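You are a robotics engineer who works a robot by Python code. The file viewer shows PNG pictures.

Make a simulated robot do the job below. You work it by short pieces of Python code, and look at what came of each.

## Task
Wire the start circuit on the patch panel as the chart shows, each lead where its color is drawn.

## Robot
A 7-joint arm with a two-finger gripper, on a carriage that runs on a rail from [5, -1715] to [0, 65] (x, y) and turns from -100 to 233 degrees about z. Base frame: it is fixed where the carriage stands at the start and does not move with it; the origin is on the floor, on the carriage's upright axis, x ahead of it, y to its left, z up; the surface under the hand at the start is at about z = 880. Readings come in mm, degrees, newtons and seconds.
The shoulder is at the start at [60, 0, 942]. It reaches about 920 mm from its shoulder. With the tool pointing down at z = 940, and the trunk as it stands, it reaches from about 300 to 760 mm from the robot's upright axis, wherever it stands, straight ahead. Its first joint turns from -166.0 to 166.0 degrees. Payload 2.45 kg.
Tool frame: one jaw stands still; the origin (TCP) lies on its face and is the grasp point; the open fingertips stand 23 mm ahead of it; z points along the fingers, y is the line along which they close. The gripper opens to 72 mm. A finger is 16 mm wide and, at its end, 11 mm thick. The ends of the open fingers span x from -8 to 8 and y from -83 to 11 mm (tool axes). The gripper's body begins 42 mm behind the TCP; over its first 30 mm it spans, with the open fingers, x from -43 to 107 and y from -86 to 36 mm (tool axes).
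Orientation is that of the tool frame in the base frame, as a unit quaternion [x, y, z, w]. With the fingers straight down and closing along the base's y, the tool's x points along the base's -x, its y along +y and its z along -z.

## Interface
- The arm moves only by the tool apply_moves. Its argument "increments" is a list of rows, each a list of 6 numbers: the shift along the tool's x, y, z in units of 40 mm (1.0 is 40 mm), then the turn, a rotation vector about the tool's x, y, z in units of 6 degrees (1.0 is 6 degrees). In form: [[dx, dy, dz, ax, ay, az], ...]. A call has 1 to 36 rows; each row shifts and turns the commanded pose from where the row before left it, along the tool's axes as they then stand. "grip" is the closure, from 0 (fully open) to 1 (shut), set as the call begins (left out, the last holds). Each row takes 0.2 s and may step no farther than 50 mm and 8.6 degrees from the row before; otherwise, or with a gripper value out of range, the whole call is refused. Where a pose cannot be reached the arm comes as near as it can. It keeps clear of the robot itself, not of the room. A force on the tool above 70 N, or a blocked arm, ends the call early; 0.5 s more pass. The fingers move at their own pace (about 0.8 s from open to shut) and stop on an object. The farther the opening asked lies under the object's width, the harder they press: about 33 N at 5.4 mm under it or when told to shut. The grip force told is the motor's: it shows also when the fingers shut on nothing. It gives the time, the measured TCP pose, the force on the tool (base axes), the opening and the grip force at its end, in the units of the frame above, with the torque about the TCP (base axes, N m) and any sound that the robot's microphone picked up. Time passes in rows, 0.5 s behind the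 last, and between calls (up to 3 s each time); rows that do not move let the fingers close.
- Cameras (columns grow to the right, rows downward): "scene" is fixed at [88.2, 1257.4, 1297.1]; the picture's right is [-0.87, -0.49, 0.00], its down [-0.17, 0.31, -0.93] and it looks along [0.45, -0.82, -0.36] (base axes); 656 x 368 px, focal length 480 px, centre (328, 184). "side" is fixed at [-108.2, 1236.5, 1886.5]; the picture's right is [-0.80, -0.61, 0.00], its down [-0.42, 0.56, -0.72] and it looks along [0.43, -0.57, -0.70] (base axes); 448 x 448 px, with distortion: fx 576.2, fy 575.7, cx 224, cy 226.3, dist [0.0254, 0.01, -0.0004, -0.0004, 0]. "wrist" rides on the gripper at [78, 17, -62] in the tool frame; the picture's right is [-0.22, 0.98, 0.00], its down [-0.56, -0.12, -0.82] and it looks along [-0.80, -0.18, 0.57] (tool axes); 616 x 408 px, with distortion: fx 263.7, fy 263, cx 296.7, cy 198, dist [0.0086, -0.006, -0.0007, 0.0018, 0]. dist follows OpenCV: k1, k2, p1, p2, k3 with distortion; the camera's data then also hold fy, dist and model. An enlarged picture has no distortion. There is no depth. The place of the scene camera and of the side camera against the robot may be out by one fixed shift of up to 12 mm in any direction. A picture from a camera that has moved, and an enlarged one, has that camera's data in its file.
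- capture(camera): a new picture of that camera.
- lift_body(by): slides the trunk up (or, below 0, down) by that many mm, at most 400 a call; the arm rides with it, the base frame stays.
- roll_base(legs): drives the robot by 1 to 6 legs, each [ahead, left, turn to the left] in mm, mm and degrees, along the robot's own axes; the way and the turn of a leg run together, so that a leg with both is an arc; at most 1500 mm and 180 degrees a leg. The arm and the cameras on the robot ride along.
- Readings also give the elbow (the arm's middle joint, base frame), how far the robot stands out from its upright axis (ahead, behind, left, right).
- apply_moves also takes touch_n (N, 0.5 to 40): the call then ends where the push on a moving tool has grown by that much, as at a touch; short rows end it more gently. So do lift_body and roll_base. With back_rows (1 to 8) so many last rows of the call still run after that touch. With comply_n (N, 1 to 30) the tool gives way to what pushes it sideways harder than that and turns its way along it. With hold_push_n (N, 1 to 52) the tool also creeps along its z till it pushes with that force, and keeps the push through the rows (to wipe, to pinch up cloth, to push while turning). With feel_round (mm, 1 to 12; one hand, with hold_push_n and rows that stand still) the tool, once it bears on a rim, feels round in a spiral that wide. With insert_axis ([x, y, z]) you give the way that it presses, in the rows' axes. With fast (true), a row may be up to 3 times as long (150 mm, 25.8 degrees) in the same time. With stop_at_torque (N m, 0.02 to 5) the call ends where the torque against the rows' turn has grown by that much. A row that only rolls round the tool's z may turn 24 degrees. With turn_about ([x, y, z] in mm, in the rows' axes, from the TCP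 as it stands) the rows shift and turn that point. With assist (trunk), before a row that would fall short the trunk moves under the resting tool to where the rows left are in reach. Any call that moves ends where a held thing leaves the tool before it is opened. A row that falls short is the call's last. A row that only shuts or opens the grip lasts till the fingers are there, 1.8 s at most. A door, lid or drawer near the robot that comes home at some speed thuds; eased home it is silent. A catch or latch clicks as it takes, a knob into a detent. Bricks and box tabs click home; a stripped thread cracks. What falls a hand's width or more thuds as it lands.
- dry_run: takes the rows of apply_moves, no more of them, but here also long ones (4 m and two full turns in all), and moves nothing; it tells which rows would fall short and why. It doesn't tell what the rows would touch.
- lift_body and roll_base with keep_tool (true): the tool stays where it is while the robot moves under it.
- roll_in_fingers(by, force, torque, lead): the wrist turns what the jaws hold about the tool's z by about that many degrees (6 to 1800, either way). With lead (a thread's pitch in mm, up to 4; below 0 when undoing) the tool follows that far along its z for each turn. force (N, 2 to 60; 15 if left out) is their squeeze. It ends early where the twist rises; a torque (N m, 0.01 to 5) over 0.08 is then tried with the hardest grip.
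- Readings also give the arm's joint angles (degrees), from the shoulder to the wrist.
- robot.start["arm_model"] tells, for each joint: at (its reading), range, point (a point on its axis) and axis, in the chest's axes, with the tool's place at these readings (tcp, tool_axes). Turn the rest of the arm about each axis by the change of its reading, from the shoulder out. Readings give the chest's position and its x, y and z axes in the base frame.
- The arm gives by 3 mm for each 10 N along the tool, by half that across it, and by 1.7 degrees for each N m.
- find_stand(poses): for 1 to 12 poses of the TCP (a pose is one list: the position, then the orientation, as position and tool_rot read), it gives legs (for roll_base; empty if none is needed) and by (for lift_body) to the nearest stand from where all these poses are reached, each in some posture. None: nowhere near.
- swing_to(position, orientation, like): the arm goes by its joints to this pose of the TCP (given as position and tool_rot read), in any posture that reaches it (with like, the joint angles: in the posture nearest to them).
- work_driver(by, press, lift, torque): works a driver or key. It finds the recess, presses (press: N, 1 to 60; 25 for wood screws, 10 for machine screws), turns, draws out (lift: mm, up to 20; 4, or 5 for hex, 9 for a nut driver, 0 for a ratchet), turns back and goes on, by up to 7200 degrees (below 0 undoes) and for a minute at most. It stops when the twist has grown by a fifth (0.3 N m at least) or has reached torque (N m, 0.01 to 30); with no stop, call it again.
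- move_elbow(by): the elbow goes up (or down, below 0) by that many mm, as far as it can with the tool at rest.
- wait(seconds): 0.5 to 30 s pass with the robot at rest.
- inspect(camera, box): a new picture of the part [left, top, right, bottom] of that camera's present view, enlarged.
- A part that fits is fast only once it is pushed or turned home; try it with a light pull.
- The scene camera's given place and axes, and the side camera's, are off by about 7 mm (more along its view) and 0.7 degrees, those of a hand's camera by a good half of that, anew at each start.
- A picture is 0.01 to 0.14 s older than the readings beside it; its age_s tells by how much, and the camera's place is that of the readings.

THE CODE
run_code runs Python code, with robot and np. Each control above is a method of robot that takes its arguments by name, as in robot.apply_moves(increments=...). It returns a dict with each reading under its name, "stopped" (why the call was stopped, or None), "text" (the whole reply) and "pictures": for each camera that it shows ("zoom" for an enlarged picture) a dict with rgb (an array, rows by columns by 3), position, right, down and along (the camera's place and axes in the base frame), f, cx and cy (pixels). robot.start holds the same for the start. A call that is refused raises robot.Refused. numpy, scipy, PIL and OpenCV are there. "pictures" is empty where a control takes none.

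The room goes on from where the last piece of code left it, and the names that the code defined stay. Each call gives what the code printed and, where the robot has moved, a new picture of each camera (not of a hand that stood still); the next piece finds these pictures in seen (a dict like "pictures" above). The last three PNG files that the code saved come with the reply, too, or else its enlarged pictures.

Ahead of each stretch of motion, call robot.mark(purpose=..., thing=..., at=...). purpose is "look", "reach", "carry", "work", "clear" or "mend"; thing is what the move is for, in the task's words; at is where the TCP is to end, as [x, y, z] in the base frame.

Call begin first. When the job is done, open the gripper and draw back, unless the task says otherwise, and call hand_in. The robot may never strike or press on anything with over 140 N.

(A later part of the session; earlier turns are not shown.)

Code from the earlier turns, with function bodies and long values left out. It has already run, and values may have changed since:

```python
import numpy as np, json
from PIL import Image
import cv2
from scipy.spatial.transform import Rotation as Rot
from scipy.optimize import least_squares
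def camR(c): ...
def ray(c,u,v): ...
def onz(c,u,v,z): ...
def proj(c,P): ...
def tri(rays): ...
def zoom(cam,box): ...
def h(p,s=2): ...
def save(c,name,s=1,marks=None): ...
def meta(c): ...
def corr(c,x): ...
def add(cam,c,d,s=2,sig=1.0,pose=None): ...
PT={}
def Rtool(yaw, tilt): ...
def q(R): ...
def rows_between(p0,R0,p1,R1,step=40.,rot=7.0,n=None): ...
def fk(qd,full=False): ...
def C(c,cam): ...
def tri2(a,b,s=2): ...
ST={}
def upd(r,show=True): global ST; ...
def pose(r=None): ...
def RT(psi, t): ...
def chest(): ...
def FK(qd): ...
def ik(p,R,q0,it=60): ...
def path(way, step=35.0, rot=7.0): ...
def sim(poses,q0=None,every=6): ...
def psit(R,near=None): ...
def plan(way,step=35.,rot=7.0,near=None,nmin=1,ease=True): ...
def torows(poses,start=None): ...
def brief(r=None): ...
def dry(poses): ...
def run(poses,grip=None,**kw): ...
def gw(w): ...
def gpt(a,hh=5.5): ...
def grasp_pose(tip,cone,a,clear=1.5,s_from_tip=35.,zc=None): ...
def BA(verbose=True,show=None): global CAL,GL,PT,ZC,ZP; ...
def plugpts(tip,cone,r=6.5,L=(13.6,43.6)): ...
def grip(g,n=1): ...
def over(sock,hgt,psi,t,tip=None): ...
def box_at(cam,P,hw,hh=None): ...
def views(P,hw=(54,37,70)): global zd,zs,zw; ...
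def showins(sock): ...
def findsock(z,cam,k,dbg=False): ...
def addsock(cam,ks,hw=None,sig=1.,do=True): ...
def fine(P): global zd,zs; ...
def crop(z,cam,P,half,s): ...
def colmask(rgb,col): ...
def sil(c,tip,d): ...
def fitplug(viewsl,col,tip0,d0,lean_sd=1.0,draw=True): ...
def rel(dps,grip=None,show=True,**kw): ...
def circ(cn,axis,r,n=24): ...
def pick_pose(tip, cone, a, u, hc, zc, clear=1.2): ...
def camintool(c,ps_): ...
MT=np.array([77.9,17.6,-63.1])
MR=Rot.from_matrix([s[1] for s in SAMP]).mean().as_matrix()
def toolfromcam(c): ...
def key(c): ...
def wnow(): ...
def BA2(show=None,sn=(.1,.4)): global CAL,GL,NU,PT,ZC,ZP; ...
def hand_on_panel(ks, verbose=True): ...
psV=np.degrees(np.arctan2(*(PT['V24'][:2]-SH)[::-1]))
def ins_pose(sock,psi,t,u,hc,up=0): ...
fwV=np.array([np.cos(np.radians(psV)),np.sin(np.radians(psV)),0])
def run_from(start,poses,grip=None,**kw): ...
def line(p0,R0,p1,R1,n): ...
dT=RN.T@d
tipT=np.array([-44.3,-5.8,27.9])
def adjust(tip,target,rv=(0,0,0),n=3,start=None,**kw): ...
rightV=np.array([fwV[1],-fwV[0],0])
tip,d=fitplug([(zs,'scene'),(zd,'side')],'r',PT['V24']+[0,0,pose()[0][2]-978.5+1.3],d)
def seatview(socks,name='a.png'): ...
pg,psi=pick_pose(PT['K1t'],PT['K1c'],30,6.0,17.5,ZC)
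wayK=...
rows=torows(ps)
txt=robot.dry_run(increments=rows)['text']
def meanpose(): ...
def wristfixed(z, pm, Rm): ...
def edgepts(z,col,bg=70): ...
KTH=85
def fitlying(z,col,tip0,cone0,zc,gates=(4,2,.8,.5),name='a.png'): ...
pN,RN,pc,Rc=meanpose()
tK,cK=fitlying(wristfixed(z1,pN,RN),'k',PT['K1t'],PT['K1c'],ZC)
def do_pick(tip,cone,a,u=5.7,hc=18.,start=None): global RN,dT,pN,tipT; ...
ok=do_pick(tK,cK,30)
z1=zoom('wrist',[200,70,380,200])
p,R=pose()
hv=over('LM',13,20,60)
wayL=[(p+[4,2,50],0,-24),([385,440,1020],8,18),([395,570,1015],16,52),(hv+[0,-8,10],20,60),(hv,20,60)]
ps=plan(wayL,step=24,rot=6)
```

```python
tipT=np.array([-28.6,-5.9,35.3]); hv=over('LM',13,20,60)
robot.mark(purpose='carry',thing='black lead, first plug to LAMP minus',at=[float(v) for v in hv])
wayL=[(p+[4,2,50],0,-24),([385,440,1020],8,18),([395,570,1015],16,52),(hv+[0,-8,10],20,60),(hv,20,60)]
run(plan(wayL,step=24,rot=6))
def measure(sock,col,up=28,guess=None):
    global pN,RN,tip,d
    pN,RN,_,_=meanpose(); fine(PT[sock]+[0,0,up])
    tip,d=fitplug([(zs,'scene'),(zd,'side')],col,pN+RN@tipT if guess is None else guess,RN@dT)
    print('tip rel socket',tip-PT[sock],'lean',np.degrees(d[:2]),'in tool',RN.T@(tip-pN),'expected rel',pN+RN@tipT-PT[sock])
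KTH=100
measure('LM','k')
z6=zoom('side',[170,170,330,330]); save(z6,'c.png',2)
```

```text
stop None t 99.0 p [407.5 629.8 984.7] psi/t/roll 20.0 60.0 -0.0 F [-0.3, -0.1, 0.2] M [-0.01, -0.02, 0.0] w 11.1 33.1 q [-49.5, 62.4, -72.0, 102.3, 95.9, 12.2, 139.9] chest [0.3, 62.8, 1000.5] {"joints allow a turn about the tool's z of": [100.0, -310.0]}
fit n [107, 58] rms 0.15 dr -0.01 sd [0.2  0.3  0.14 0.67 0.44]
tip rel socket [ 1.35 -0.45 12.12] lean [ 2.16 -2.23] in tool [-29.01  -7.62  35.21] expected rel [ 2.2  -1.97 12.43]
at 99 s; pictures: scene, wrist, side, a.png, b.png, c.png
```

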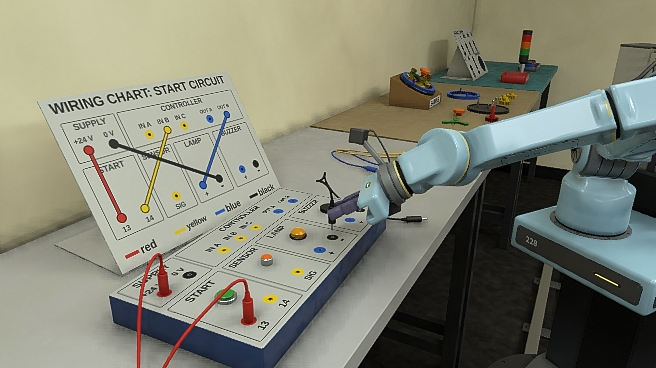

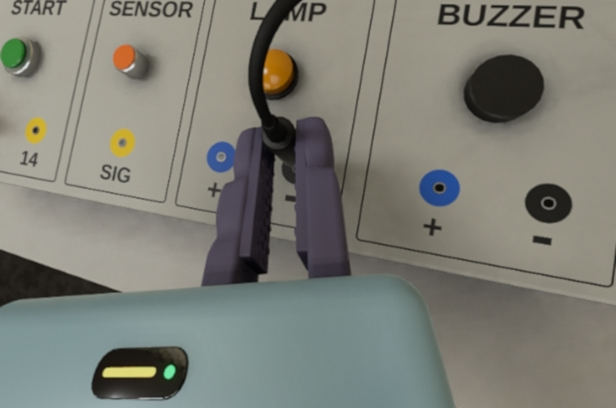

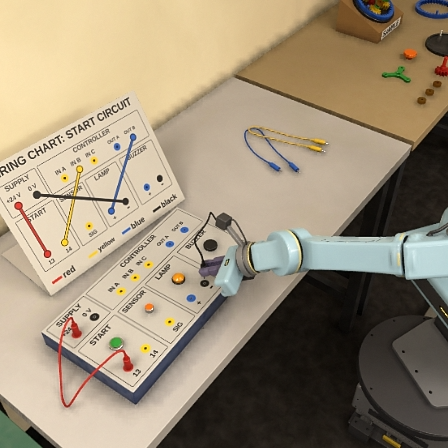

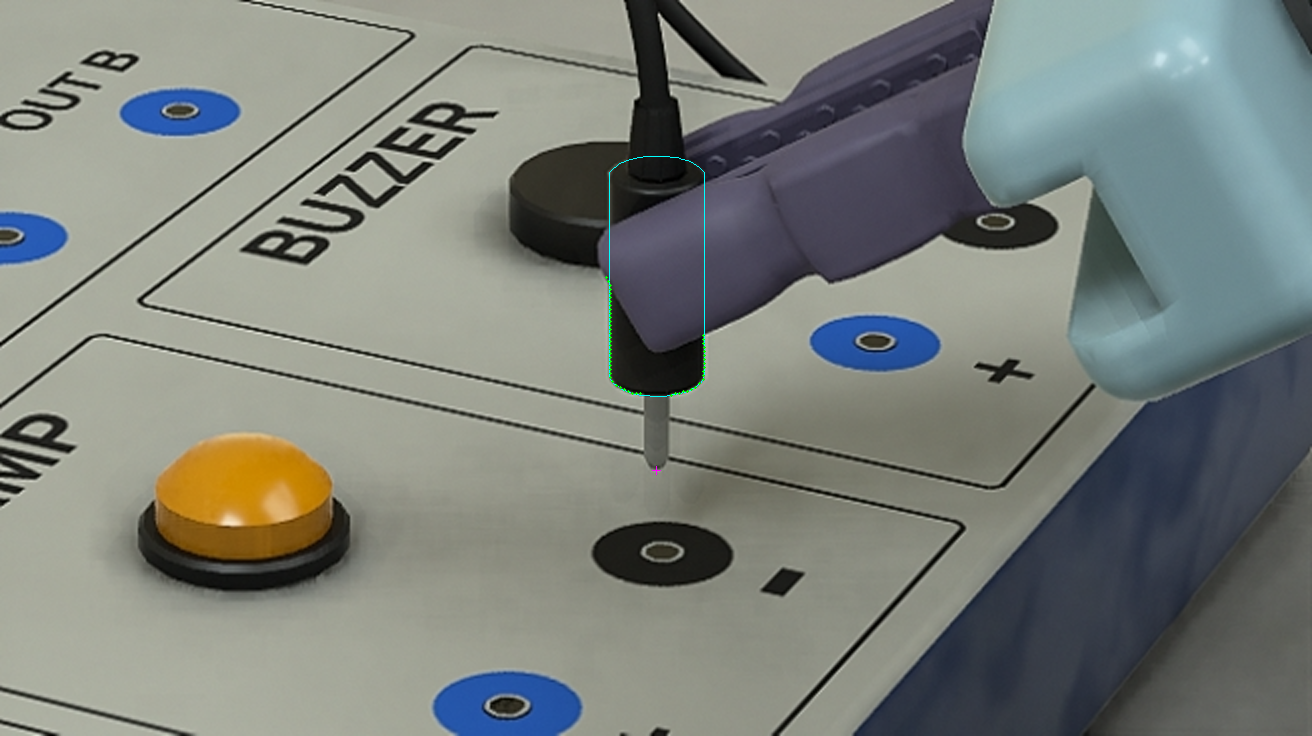

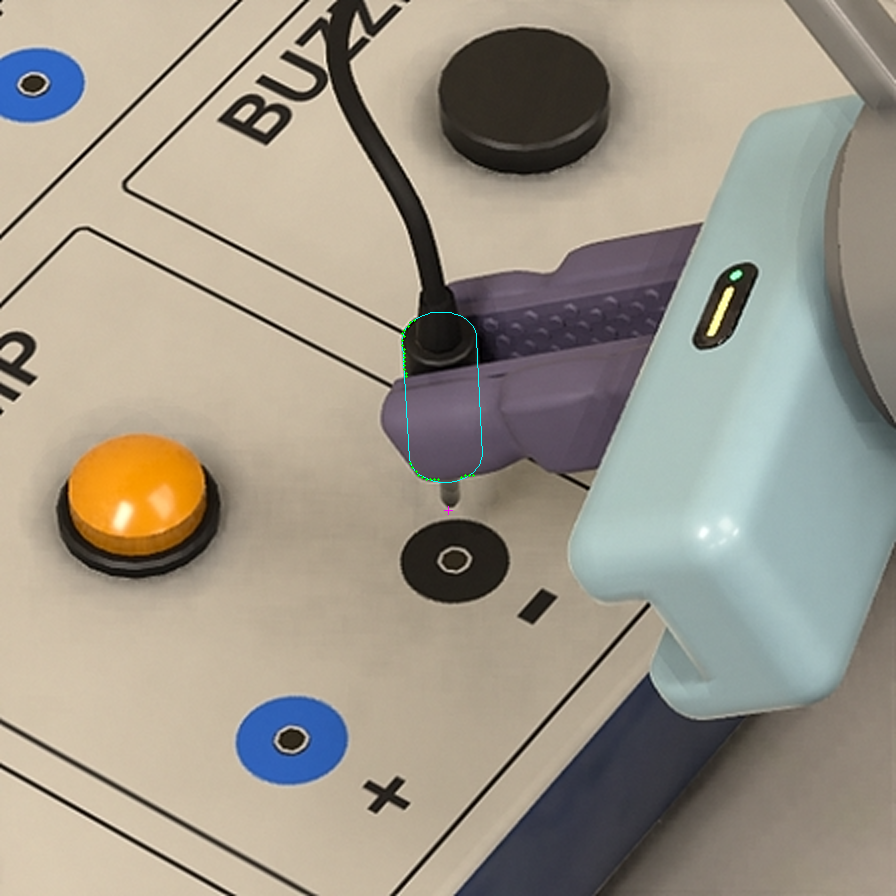

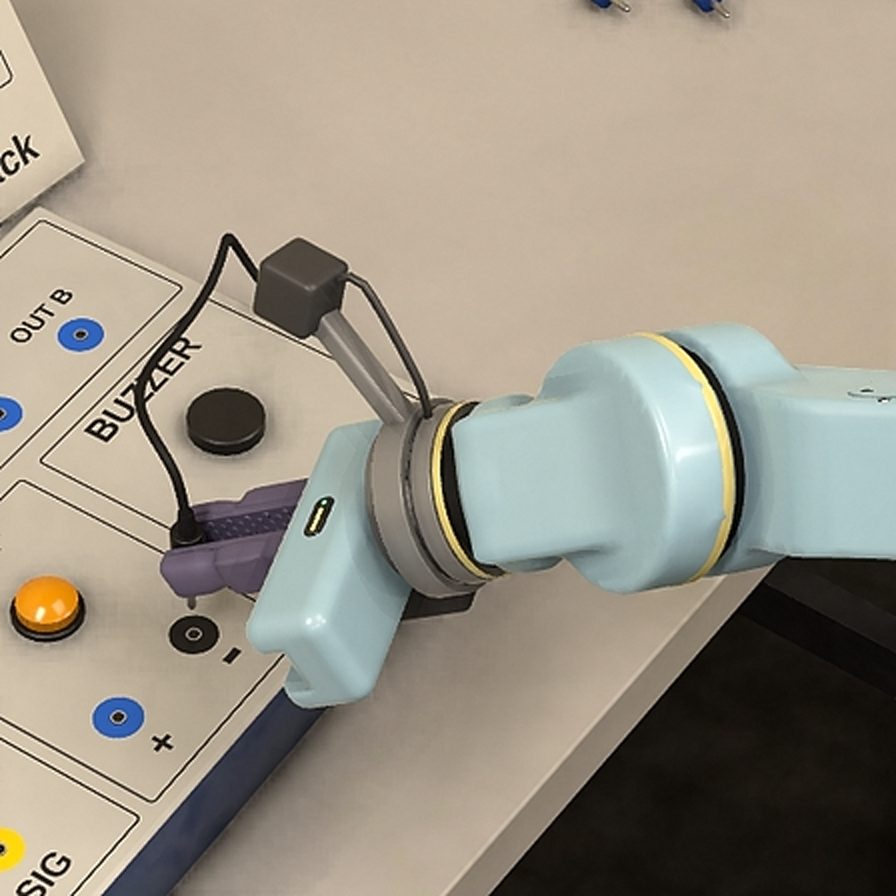

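```python
ph,e=tri2((zd,(450,500)),(zs,(656,465))); print('manual',ph-PT['LM'],e)
pW,RW,nu=hand_on_panel(['LP','SIG','S14','BP','BM']); print('by wrist',pW+RW@tipT-PT['LM'])
tip,d=fitplug([(zs,'scene'),(zd,'side')],'k',ph,RN@dT,lean_sd=.15,draw=False); print(tip-PT['LM'],np.degrees(d[:2]))
cs=crop(zs,'scene',PT['LM']+[0,0,12],(50,70),6); cd=crop(zd,'side',PT['LM']+[0,0,10],(50,70),6)
Image.fromarray(np.hstack([cs['rgb'],cd['rgb']])).save('a.png')
```

```text
manual [ 2.75 -2.81 11.6 ] [0.11, 0.11]
sockets ['SIG', 'S14', 'BP', 'BM'] nu [ 0.08  0.06  0.14  0.25  0.67 -0.57] res [ 0.3  0.5 -0.8  0.4  0.8  0.1 -0.3 -0.3] tool [406.8  629.2  984.72] (np.float64(20.071078379883843), np.float64(59.83885918770487))
by wrist [ 1.41 -2.51 12.88]
fit n [105, 55] rms 0.16 dr 0.04 sd [0.11 0.18 0.13 0.17 0.16]
[ 1.98 -1.18 12.25] [ 0.25 -0.03]
at 99 s; pictures: a.png
```

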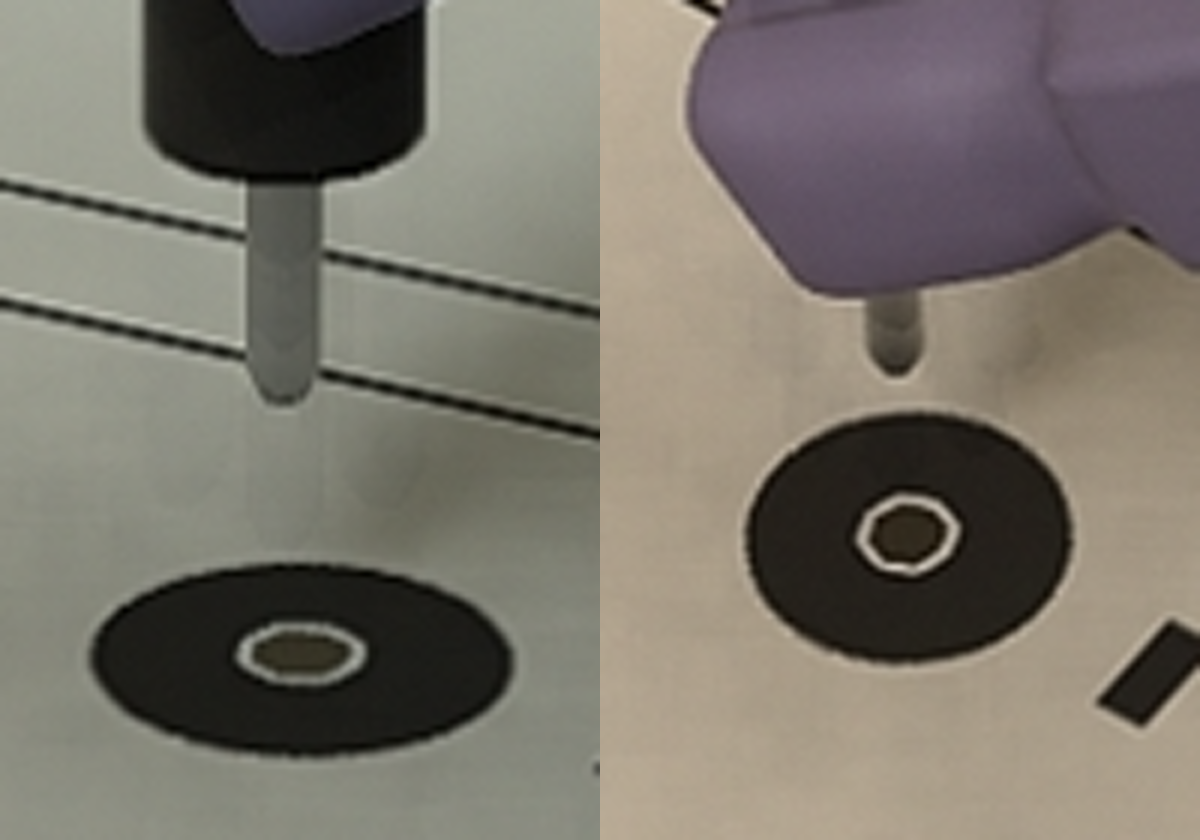

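```python
ph,e=tri2((cd,(294,364)),(cs,(283,398)),s=1); off=ph-PT['LM']; print(off,e)
dx=-np.array([2.4,-2.5,0])
rel([dx*.6+[0,0,-4],dx*.4+[0,0,-4],[0,0,-2.3]])
def tipview(sock,name='a.png'):
    global cs,cd
    fine(PT[sock]+[0,0,20]); cs=crop(zs,'scene',PT[sock]+[0,0,8],(50,60),6); cd=crop(zd,'side',PT[sock]+[0,0,6],(50,60),6)
    a,b=cs['rgb'].copy(),cd['rgb'].copy()
    for im,c,cam in((a,cs,'scene'),(b,cd,'side')):
        for hh in(0,2,4):
            m=proj(C(c,cam),PT[sock]+[0,0,hh])[0]; cv2.circle(im,(int(m[0]),int(m[1])),2,(0,255,0),-1)
    Image.fromarray(np.hstack([a,b])).save(name)
tipview('LM')
```

```text
[ 2.33 -2.13 11.78] [0.06, 0.06]
stop None t 100.1 p [403.4 633.3 973.5] psi/t/roll 19.8 59.8 -0.0 F [-0.1, 0.5, -0.2] M [0.05, 0.01, 0.0] w 11.1 33.3 q [-49.7, 63.8, -71.9, 102.2, 98.0, 12.5, 139.2] chest [0.3, 62.9, 1000.5] {"joints allow a turn about the tool's z of": [100.0, -310.0]}
at 100 s; pictures: scene, wrist, side, a.png
```

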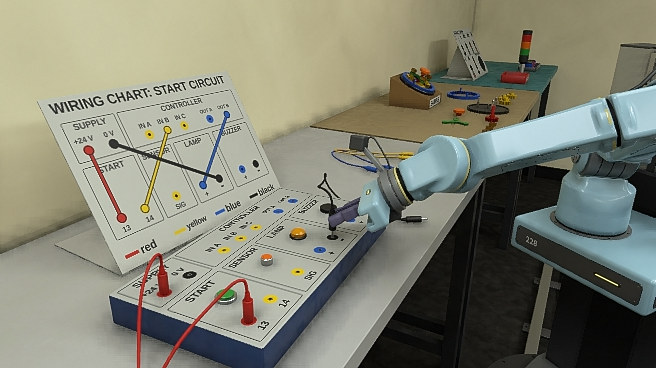

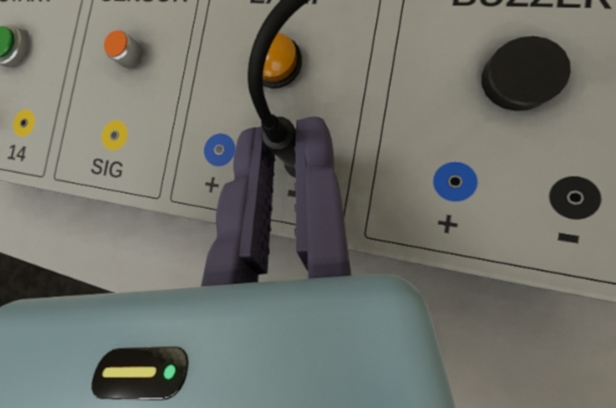

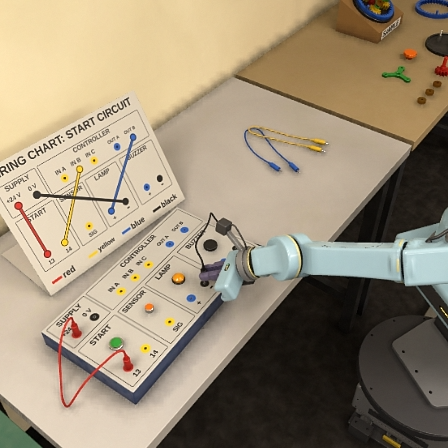

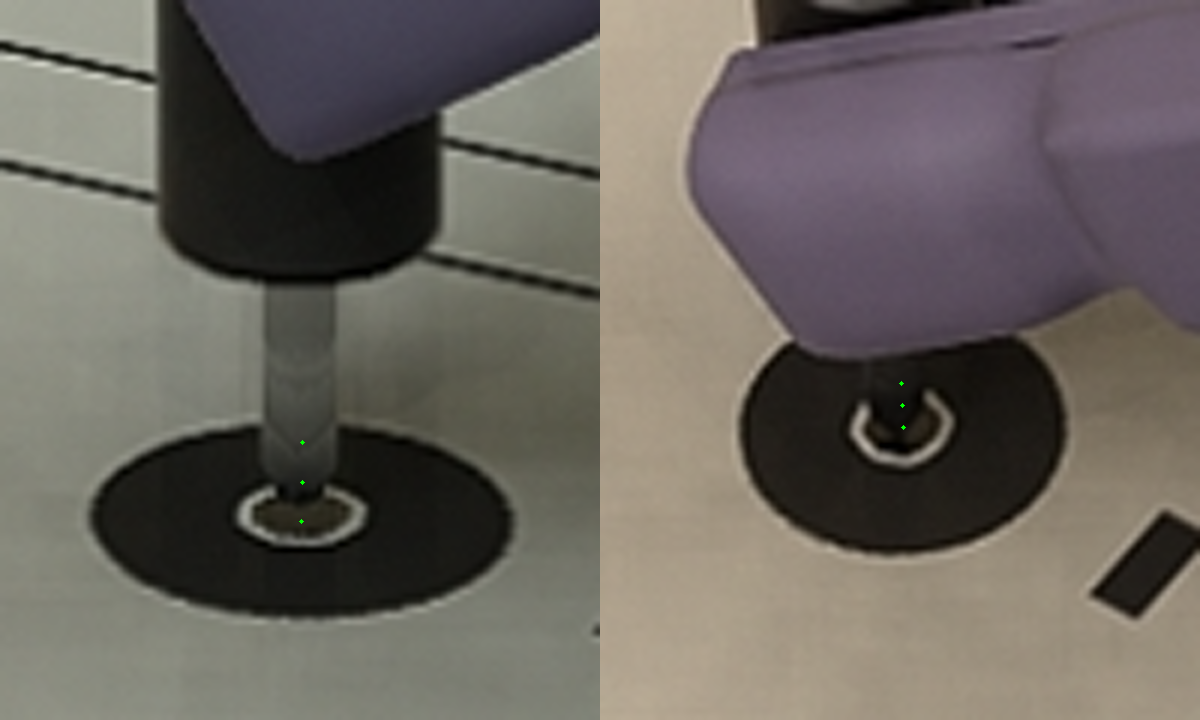

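```python
def press(sock,total=22,tn=18):
    global z_before
    z_before=pose()[0][2]; p=pose()[0]
    robot.mark(purpose='work',thing='plug into '+sock,at=[float(p[0]),float(p[1]),float(p[2]-14.8)])
    n=int(round(total/2)); rel([[0,0,-total/n]]*n+[[0,0,0]]*2,touch_n=tn); print('sank',z_before-pose()[0][2])
press('LM'); seatview(['LM'])
```

```text
stop None t 102.8 p [404.6 632.2 958.3] psi/t/roll 19.8 60.5 -0.2 F [-1.2, -1.7, 12.6] M [0.11, -0.18, 0.01] w 11.1 32.7 q [-50.5, 68.4, -74.4, 102.9, 105.1, 15.8, 134.3] chest [-1.1, 62.9, 1002.2] {'mean force': [-1.06, -1.81, 12.57], "joints allow a turn about the tool's z of": [100.0, -320.0], 'heard': 'snap'}
sank 15.200000000000045
at 103 s; pictures: scene, wrist, side, a.png
```

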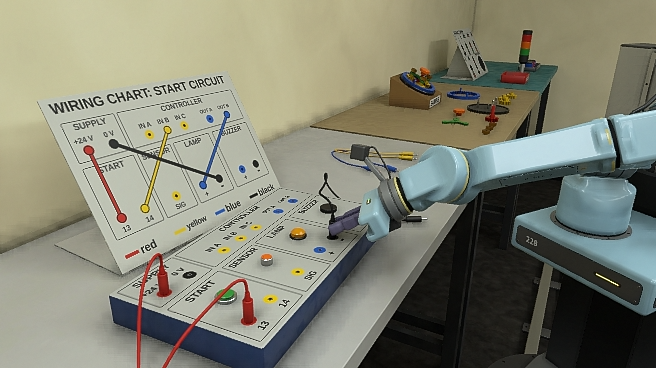

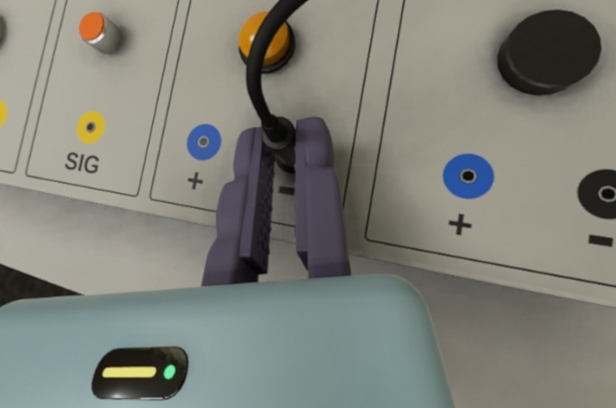

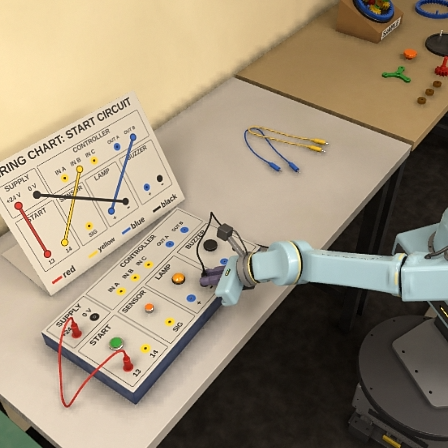

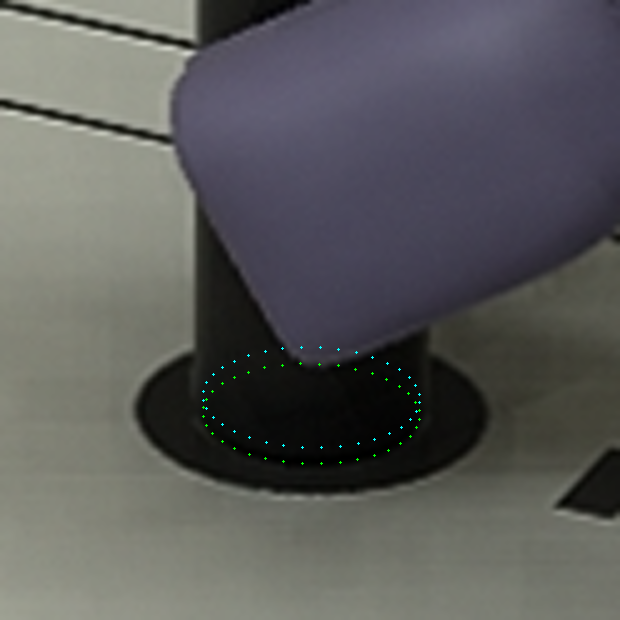

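```python
def lightpull(total):
    rel([[0,0,total*.4],[0,0,total*.4],[0,0,total*.2],[0,0,0],[0,0,0]])
lightpull(8.2); seatview(['LM'])
zk=zoom('scene',[380,195,450,235]); save(zk,'b.png',2); print(ST['elbow'])
```

```text
stop None t 103.9 p [405.1 632.5 958.8] psi/t/roll 20.1 59.4 0.2 F [-2.8, -0.8, -4.7] M [-0.09, 0.15, -0.01] w 11.1 33.9 q [-49.8, 66.5, -72.8, 102.6, 102.2, 14.5, 135.9] chest [-0.1, 63.3, 1000.4] {'mean force': [-2.32, -1.06, -4.31], "joints allow a turn about the tool's z of": [100.0, -320.0]}
[-40.0, 486.7, 1150.3]
at 104 s; pictures: scene, wrist, side, a.png, b.png
```

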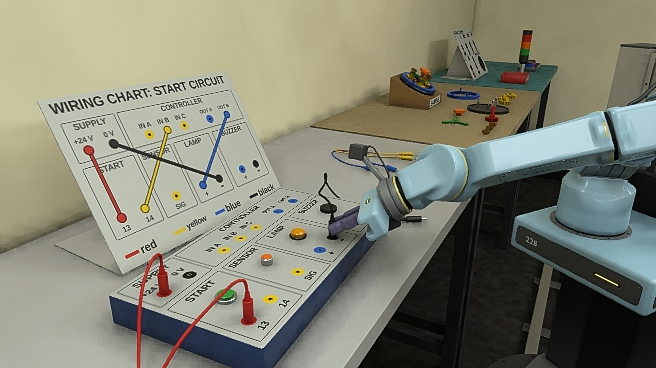

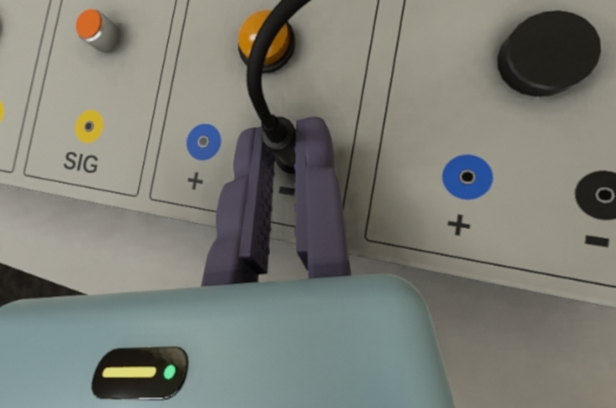

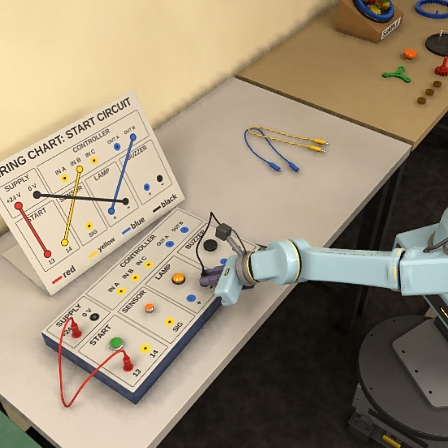

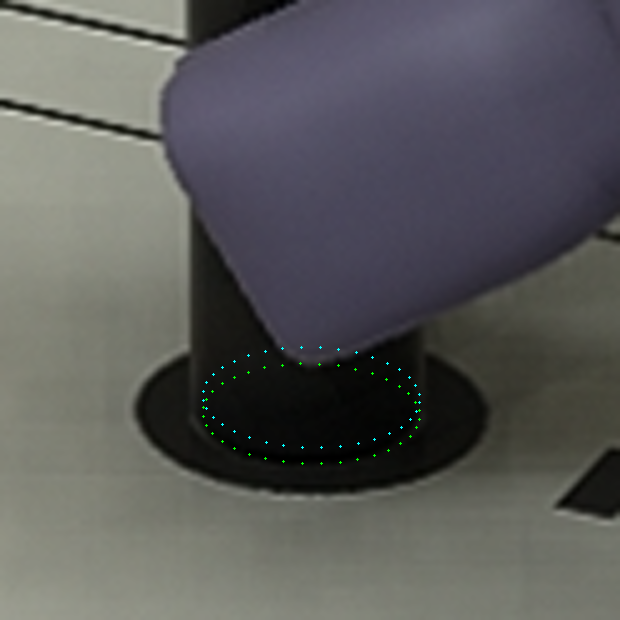

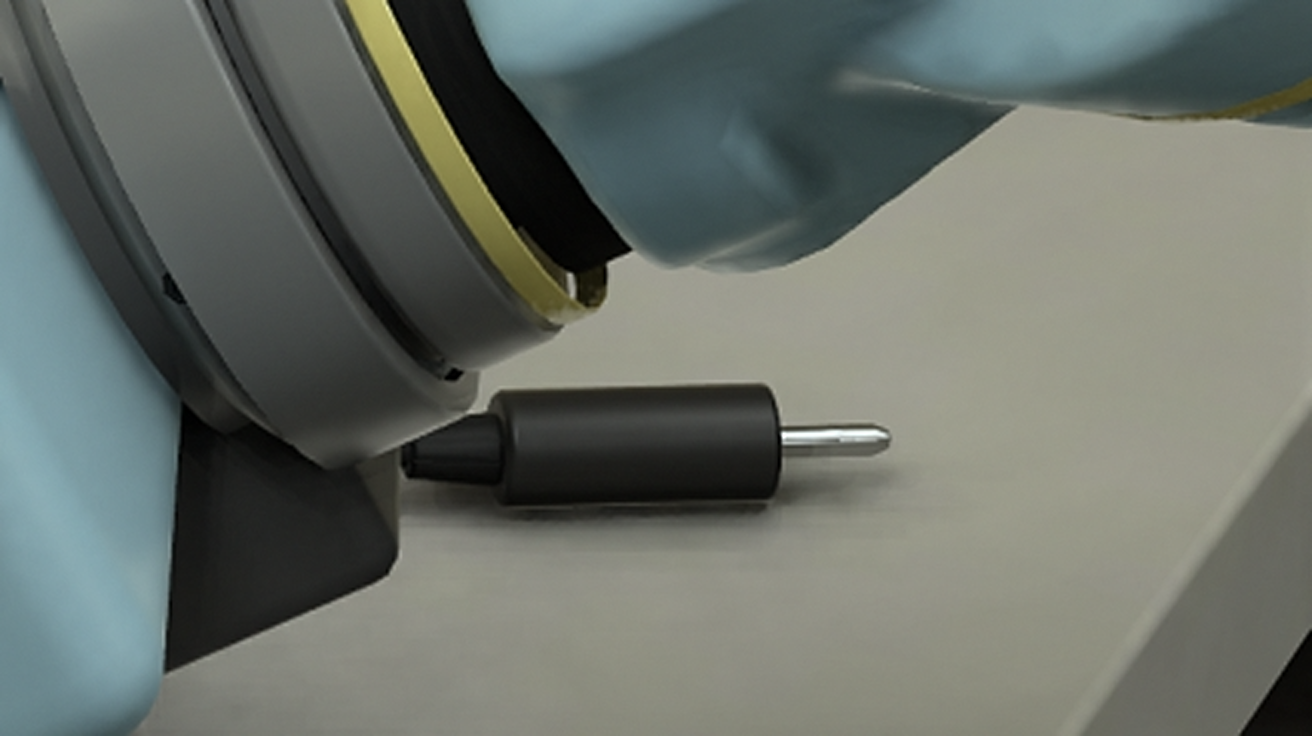

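```python
ZC=887.0
t2=onz(C(zk,'scene'),*h((892,438)),ZC); c2=onz(C(zk,'scene'),*h((407,459)),ZC); print(t2,c2,np.linalg.norm(t2-c2))
def boxpts(lo,hi,n=7):
    g=np.meshgrid(*[np.linspace(a,b,n) for a,b in zip(lo,hi)]); return np.c_[g[0].ravel(),g[1].ravel(),g[2].ravel()]
camc=np.array([78,17.6,-63.1]); Rcam=MR
HAND=dict(body=boxpts([-21,-86,-75],[21,36,-42],13),box=boxpts([-43,-14,-82],[-21,14,-47]),cam=camc+boxpts([-13,-13,-27],[13,13,0])@Rcam,
 ring=np.r_[circ(np.array([0,0,-78.]),np.array([0,0,1.]),37),circ(np.array([0,0,-100.]),np.array([0,0,1.]),37)],fing=np.r_[boxpts([-8,0,-42],[8,12,23]),boxpts([-8,-38,-42],[8,-26,23])])
print(HAND['cam'].min(0),HAND['cam'].max(0))
ex=(PT['c4']-PT['c3']);ex[2]=0;Lx=np.linalg.norm(ex);ex/=Lx;ey=np.array([-ex[1],ex[0],0]);Ly=(PT['c2']-PT['c3'])@ey; print(PT['c3'],Lx,Ly)
def clearance(p,R,plugs=()):
    out={}
    for k,v in HAND.items():
        W=p+v@R.T; a=(W-PT['c3'])@ex;b=(W-PT['c3'])@ey
        dd=np.sqrt(np.maximum(np.maximum(-a,a-Lx),0)**2+np.maximum(np.maximum(-b,b-Ly),0)**2+np.maximum(W[:,2]-ZP,0)**2)
        o=[round(float(dd.min()),1),round(float(W[:,2].min()-880.5),1)]
        for s in plugs: o.append((s,round(float(np.hypot(np.maximum(np.linalg.norm(W[:,:2]-PT[s][:2],axis=1)-6.5,0),np.maximum(W[:,2]-ZP-40,0)).min()),1)))
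        out[k]=o
    return out
for a in(30,25,20):
    pg,psi=pick_pose(t2,c2,a,5.2,19,ZC); print(a,pg,psi,clearance(pg,RT(psi,-a)))
```

```text
[328.14 402.75 887.  ] [372.36 434.64 887.  ] 54.510166071755314
[ 67.91   3.28 -89.23] [109.7   36.72 -52.43]
[384.96 485.5  929.36] 237.69053151715974 435.5483411329041
30 [368.54 422.57 905.72] 35.79471000223583 {'body': [11.3, 51.1], 'box': [59.3, 76.4], 'cam': [0.0, 26.6], 'ring': [29.6, 74.3], 'fing': [24.1, 1.3]}
25 [367.09 421.53 906.03] 35.79471000223583 {'body': [16.7, 54.7], 'box': [64.4, 77.0], 'cam': [2.2, 35.8], 'ring': [36.5, 80.6], 'fing': [29.4, 1.3]}
20 [365.59 420.45 906.15] 35.79471000223583 {'body': [22.0, 57.9], 'box': [69.6, 77.0], 'cam': [5.3, 44.8], 'ring': [43.0, 86.3], 'fing': [34.8, 1.3]}
at 104 s; pictures: none, as the robot has not moved
```

```python
def pick_pose(tip,cone,a,u,hc,zc,clear=1.2,dpsi=0):
    d=(cone-tip); d[2]=0; d/=np.linalg.norm(d); psi=np.degrees(np.arctan2(d[1],d[0]))+dpsi; R=RT(psi,-a)
    G=(tip+cone)/2+d*(13.3+hc-26.7); G[2]=zc-u+8*np.sin(np.radians(a))
    return G-R@np.array([0,-6.35-clear-abs(np.radians(dpsi))*10,23]),psi
pg,psi=pick_pose(t2,c2,25,5.2,21,ZC,dpsi=-5); print(pg,psi,clearance(pg,RT(psi,-25)))
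def release(sock,down=1.7):
    p,R=pose(); right=R[:,1]; fw=np.array([-right[1],right[0],0])
    robot.mark(purpose='clear',thing='plug in '+sock,at=[float(v) for v in p-fw*40+[0,0,40]])
    rel([[0,0,-down],[0,0,0]],grip=gw(26)); p,R=pose(); a,t=psit(R)
    return [(p+right*3-fw*10+[0,0,5],a,t),(p+right*4-fw*42+[0,0,42],a,t-3)]
w0=release('LM')
robot.mark(purpose='reach',thing='black lead, second plug',at=[float(v) for v in pg])
ps=plan(w0+[([358,520,1040],26,25),([362,435,1010],psi,-14),(pg+[0,0,48],psi,-25)],step=28,rot=6.2)
txt=robot.dry_run(increments=torows(ps))['text']; print(len(ps),txt)
if txt.startswith('every'):
    run(ps); pN,RN,_,_=meanpose()
    z1=zoom('wrist',[170,0,420,170]); KTH=85; t2,c2=fitlying(wristfixed(z1,pN,RN),'k',t2,c2,ZC); print(t2,c2)
    z5=zoom('scene',[290,130,450,260]); save(z5,'b.png',2); z6=zoom('side',[175,175,315,315]); save(z6,'c.png',2)
```

```text
[369.08 420.88 906.03] 30.79471000223583 {'body': [11.7, 54.7], 'box': [63.3, 77.0], 'cam': [12.9, 35.8], 'ring': [38.6, 80.6], 'fing': [26.2, 1.3]}
stop None t 104.5 p [406.5 632.1 959.4] psi/t/roll 19.8 60.0 0.1 F [0.4, -1.7, 0.5] M [-0.04, -0.02, -0.01] w 26.3 0.1 q [-50.0, 67.1, -73.5, 102.6, 103.4, 15.0, 135.2] chest [-0.1, 63.1, 1000.6] {"joints allow a turn about the tool's z of": [100.0, -320.0]}
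18 every row is in reach
stop None t 108.7 p [367.3 421.9 952.1] psi/t/roll 31.0 -25.1 -0.4 F [-0.5, -0.7, -0.7] M [-0.01, -0.02, 0.01] w 26.3 0.1 q [-18.6, 47.8, -55.1, 97.2, 3.5, 99.5, 126.6] chest [-0.2, 63.2, 1000.3] {"joints allow a turn about the tool's z of": [120.0, -360.0]}
lying fit n 194 x [ 0.86 -1.34  0.12 -2.52 -0.05 -0.04] sd [0.49 0.19 0.42 0.24 0.28 0.07]
[328.78 402.71 887.14] [373.43 432.   887.1 ]
at 109 s; pictures: scene, wrist, side, a.png, b.png, c.png
```

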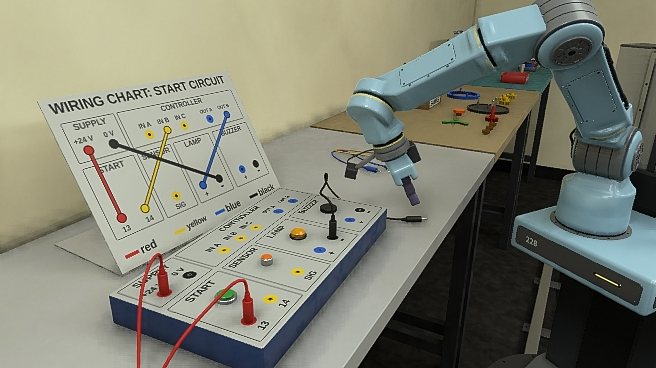

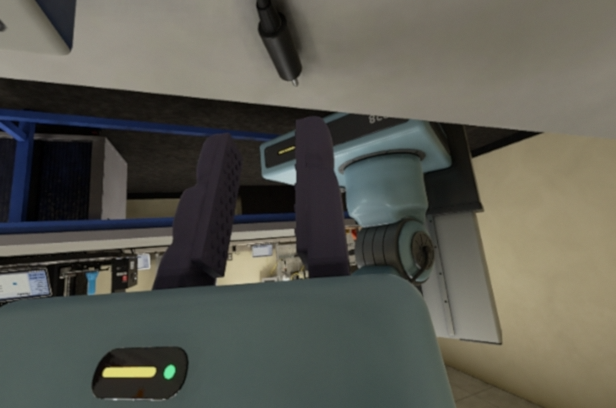

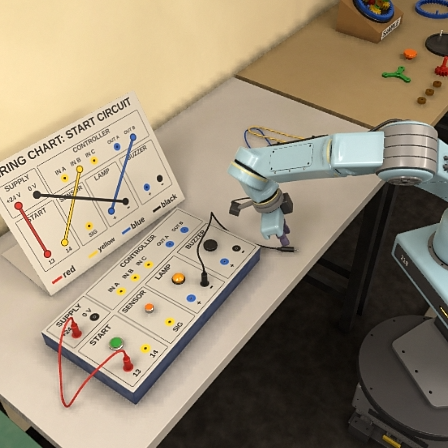

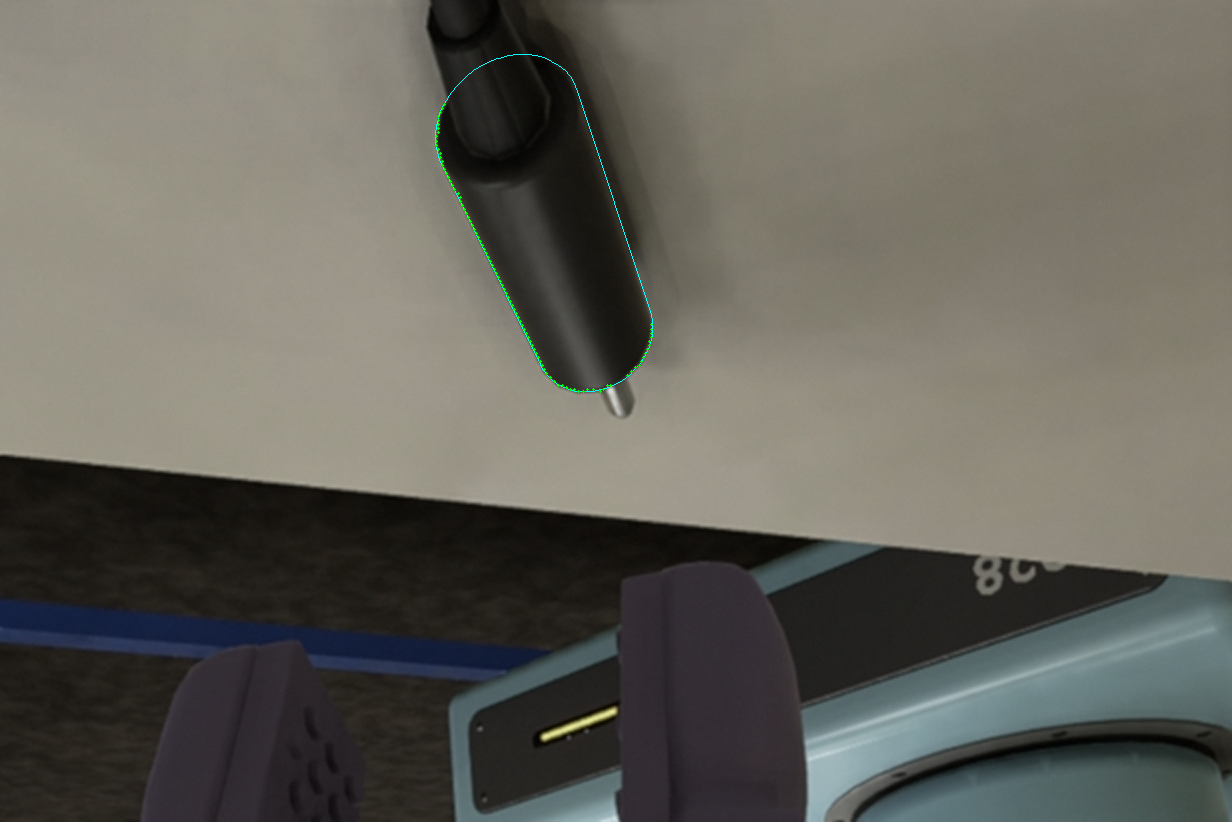

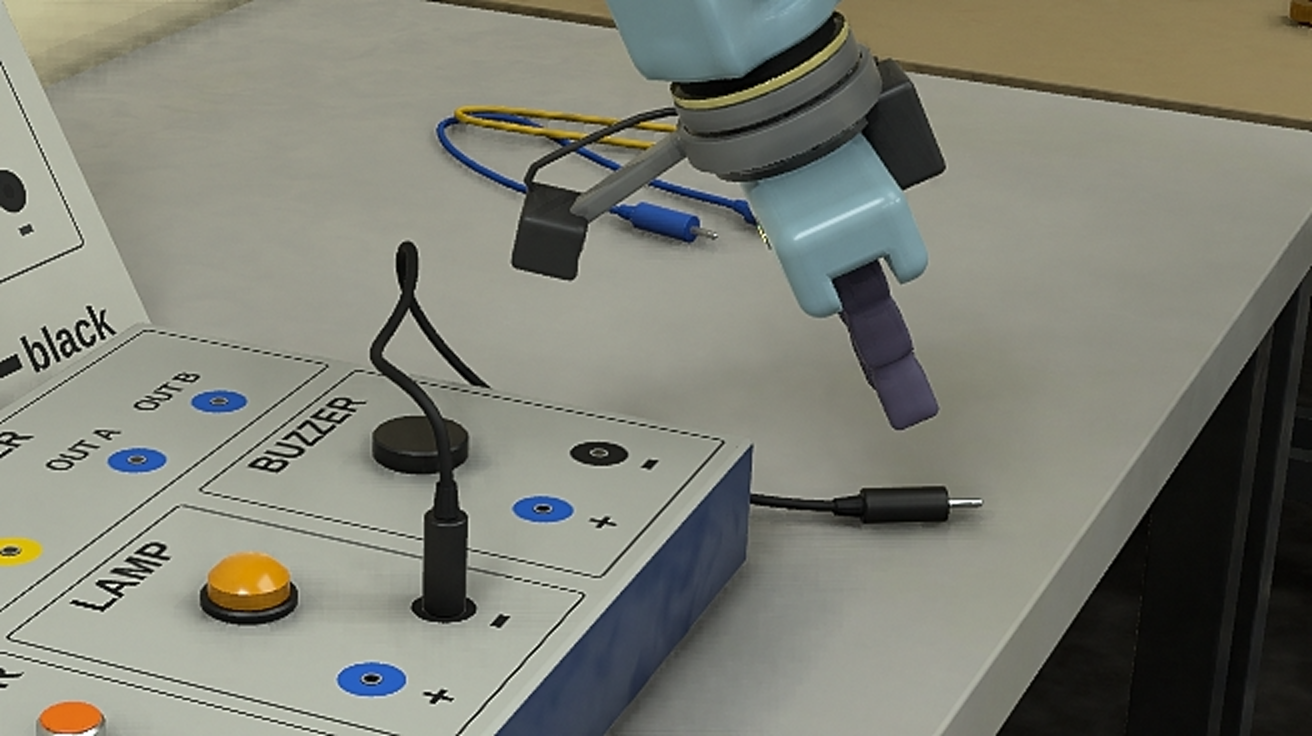

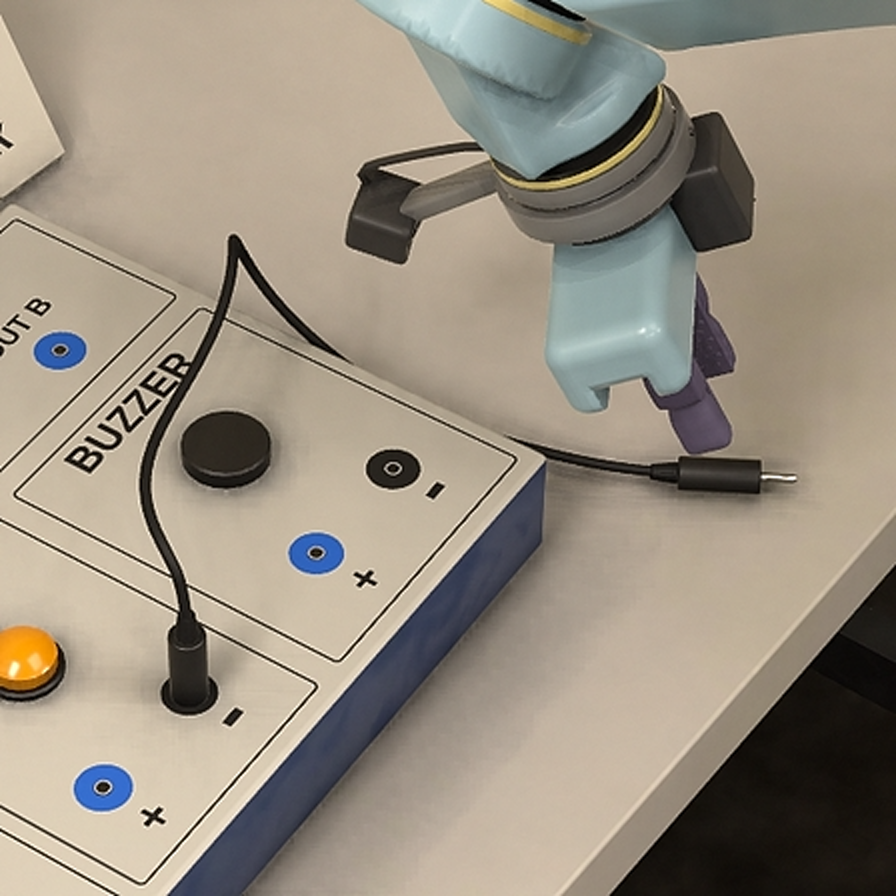

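```python
def do_pick(tip,cone,a,u=5.2,hc=18.,dpsi=0,start=None):
    global tipT,dT,pN,RN
    zc=(tip[2]+cone[2])/2; pg,psi=pick_pose(tip,cone,a,u,hc,zc,clear=1.3,dpsi=dpsi); p,R=start or (pN,RN); R1=RT(psi,-a)
    print(pg,psi,clearance(pg,R1))
    mid=pg+[0,0,min(16,(p[2]-pg[2])*.5)]
    run_from((p,R),line(p,R,mid,R1,3)+line(mid,R1,pg,R1,3),touch_n=5)
    if ST['stopped']: return False
    grip(1.0)
    d=(cone-tip)/np.linalg.norm(cone-tip); tipT=R1.T@(tip-pg); tipT[1]=-5.9; dT=R1.T@d; dT[1]=0; dT/=np.linalg.norm(dT); print('tipT',tipT,'dT',dT)
    return 10.5<ST['gripper_width']<12.5
ok=do_pick(t2,c2,25,hc=21.5,dpsi=-2.5); print(ok)
z1=zoom('wrist',[200,70,380,200]); save(z1,'a.png',2)
if ok:
    p,R=pose(); hv=over('V0',13,48,65); print(hv,clearance(over('V0',-13.3,48,65),RT(48,65),['V24','S13','LM']))
    robot.mark(purpose='carry',thing='black lead, second plug to 0 V',at=[float(v) for v in hv])
    ps=plan([(p+[2,-2,60],31,-21),([400,500,1090],38,15),([455,670,1150],46,52),([500,780,1120],48,65)],step=26,rot=6)
    txt=robot.dry_run(increments=torows(ps))['text']; print(len(ps),txt)
    if txt.startswith('every'):
        run(ps)
        z5=zoom('scene',[90,110,400,368]); save(z5,'b.png',2); z6=zoom('side',[40,190,260,410]); save(z6,'c.png',2)
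```

```text
[370.37 419.82 906.15] 30.77023557716629 {'body': [11.7, 54.8], 'box': [63.8, 77.1], 'cam': [14.1, 35.9], 'ring': [39.1, 80.7], 'fing': [26.4, 1.4]}
stop None t 111.1 p [370.8 419.2 906.7] psi/t/roll 30.7 -25.0 -0.0 F [0.1, 0.4, -1.1] M [0.0, 0.01, 0.03] w 26.3 0.1 q [-17.8, 52.4, -54.1, 98.9, 9.5, 94.1, 126.4] chest [-0.1, 63.2, 1000.3] {"joints allow a turn about the tool's z of": [120.0, -360.0]}
stop None t 111.8 p [370.8 418.8 906.6] psi/t/roll 30.7 -25.0 -0.0 F [-0.5, 1.1, -0.3] M [-0.01, -0.04, -0.01] w 11.7 32.7 q [-17.8, 52.4, -54.1, 99.0, 9.5, 94.1, 126.4] chest [-0.1, 63.2, 1000.3] {'mean force': [-0.06, 0.03, 0.01], "joints allow a turn about the tool's z of": [120.0, -360.0]}
tipT [-32.29  -5.9   36.02] dT [ 0.91  0.   -0.42]
True
[531.26 827.82 986.86] {'body': [29.9, 78.8, ('V24', 81.8), ('S13', 42.2), ('LM', 129.7)], 'box': [12.1, 61.0, ('V24', 102.6), ('S13', 114.7), ('LM', 116.7)], 'cam': [123.9, 172.8, ('V24', 118.9), ('S13', 158.9), ('LM', 188.4)], 'ring': [30.7, 79.6, ('V24', 118.1), ('S13', 98.9), ('LM', 104.4)], 'fing': [14.2, 63.1, ('V24', 23.6), ('S13', 90.2), ('LM', 167.3)]}
22 every row is in reach
stop None t 116.7 p [ 499.7  780.  1121.2] psi/t/roll 47.8 65.1 0.3 F [-0.4, -0.3, -0.1] M [-0.02, -0.02, -0.01] w 11.7 32.8 q [-21.0, 56.6, -53.4, 56.3, 67.1, 25.6, 138.7] chest [-0.2, 63.2, 1000.2] {"joints allow a turn about the tool's z of": [40.0, -360.0]}
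at 117 s; pictures: scene, wrist, side, a.png, b.png, c.png
```

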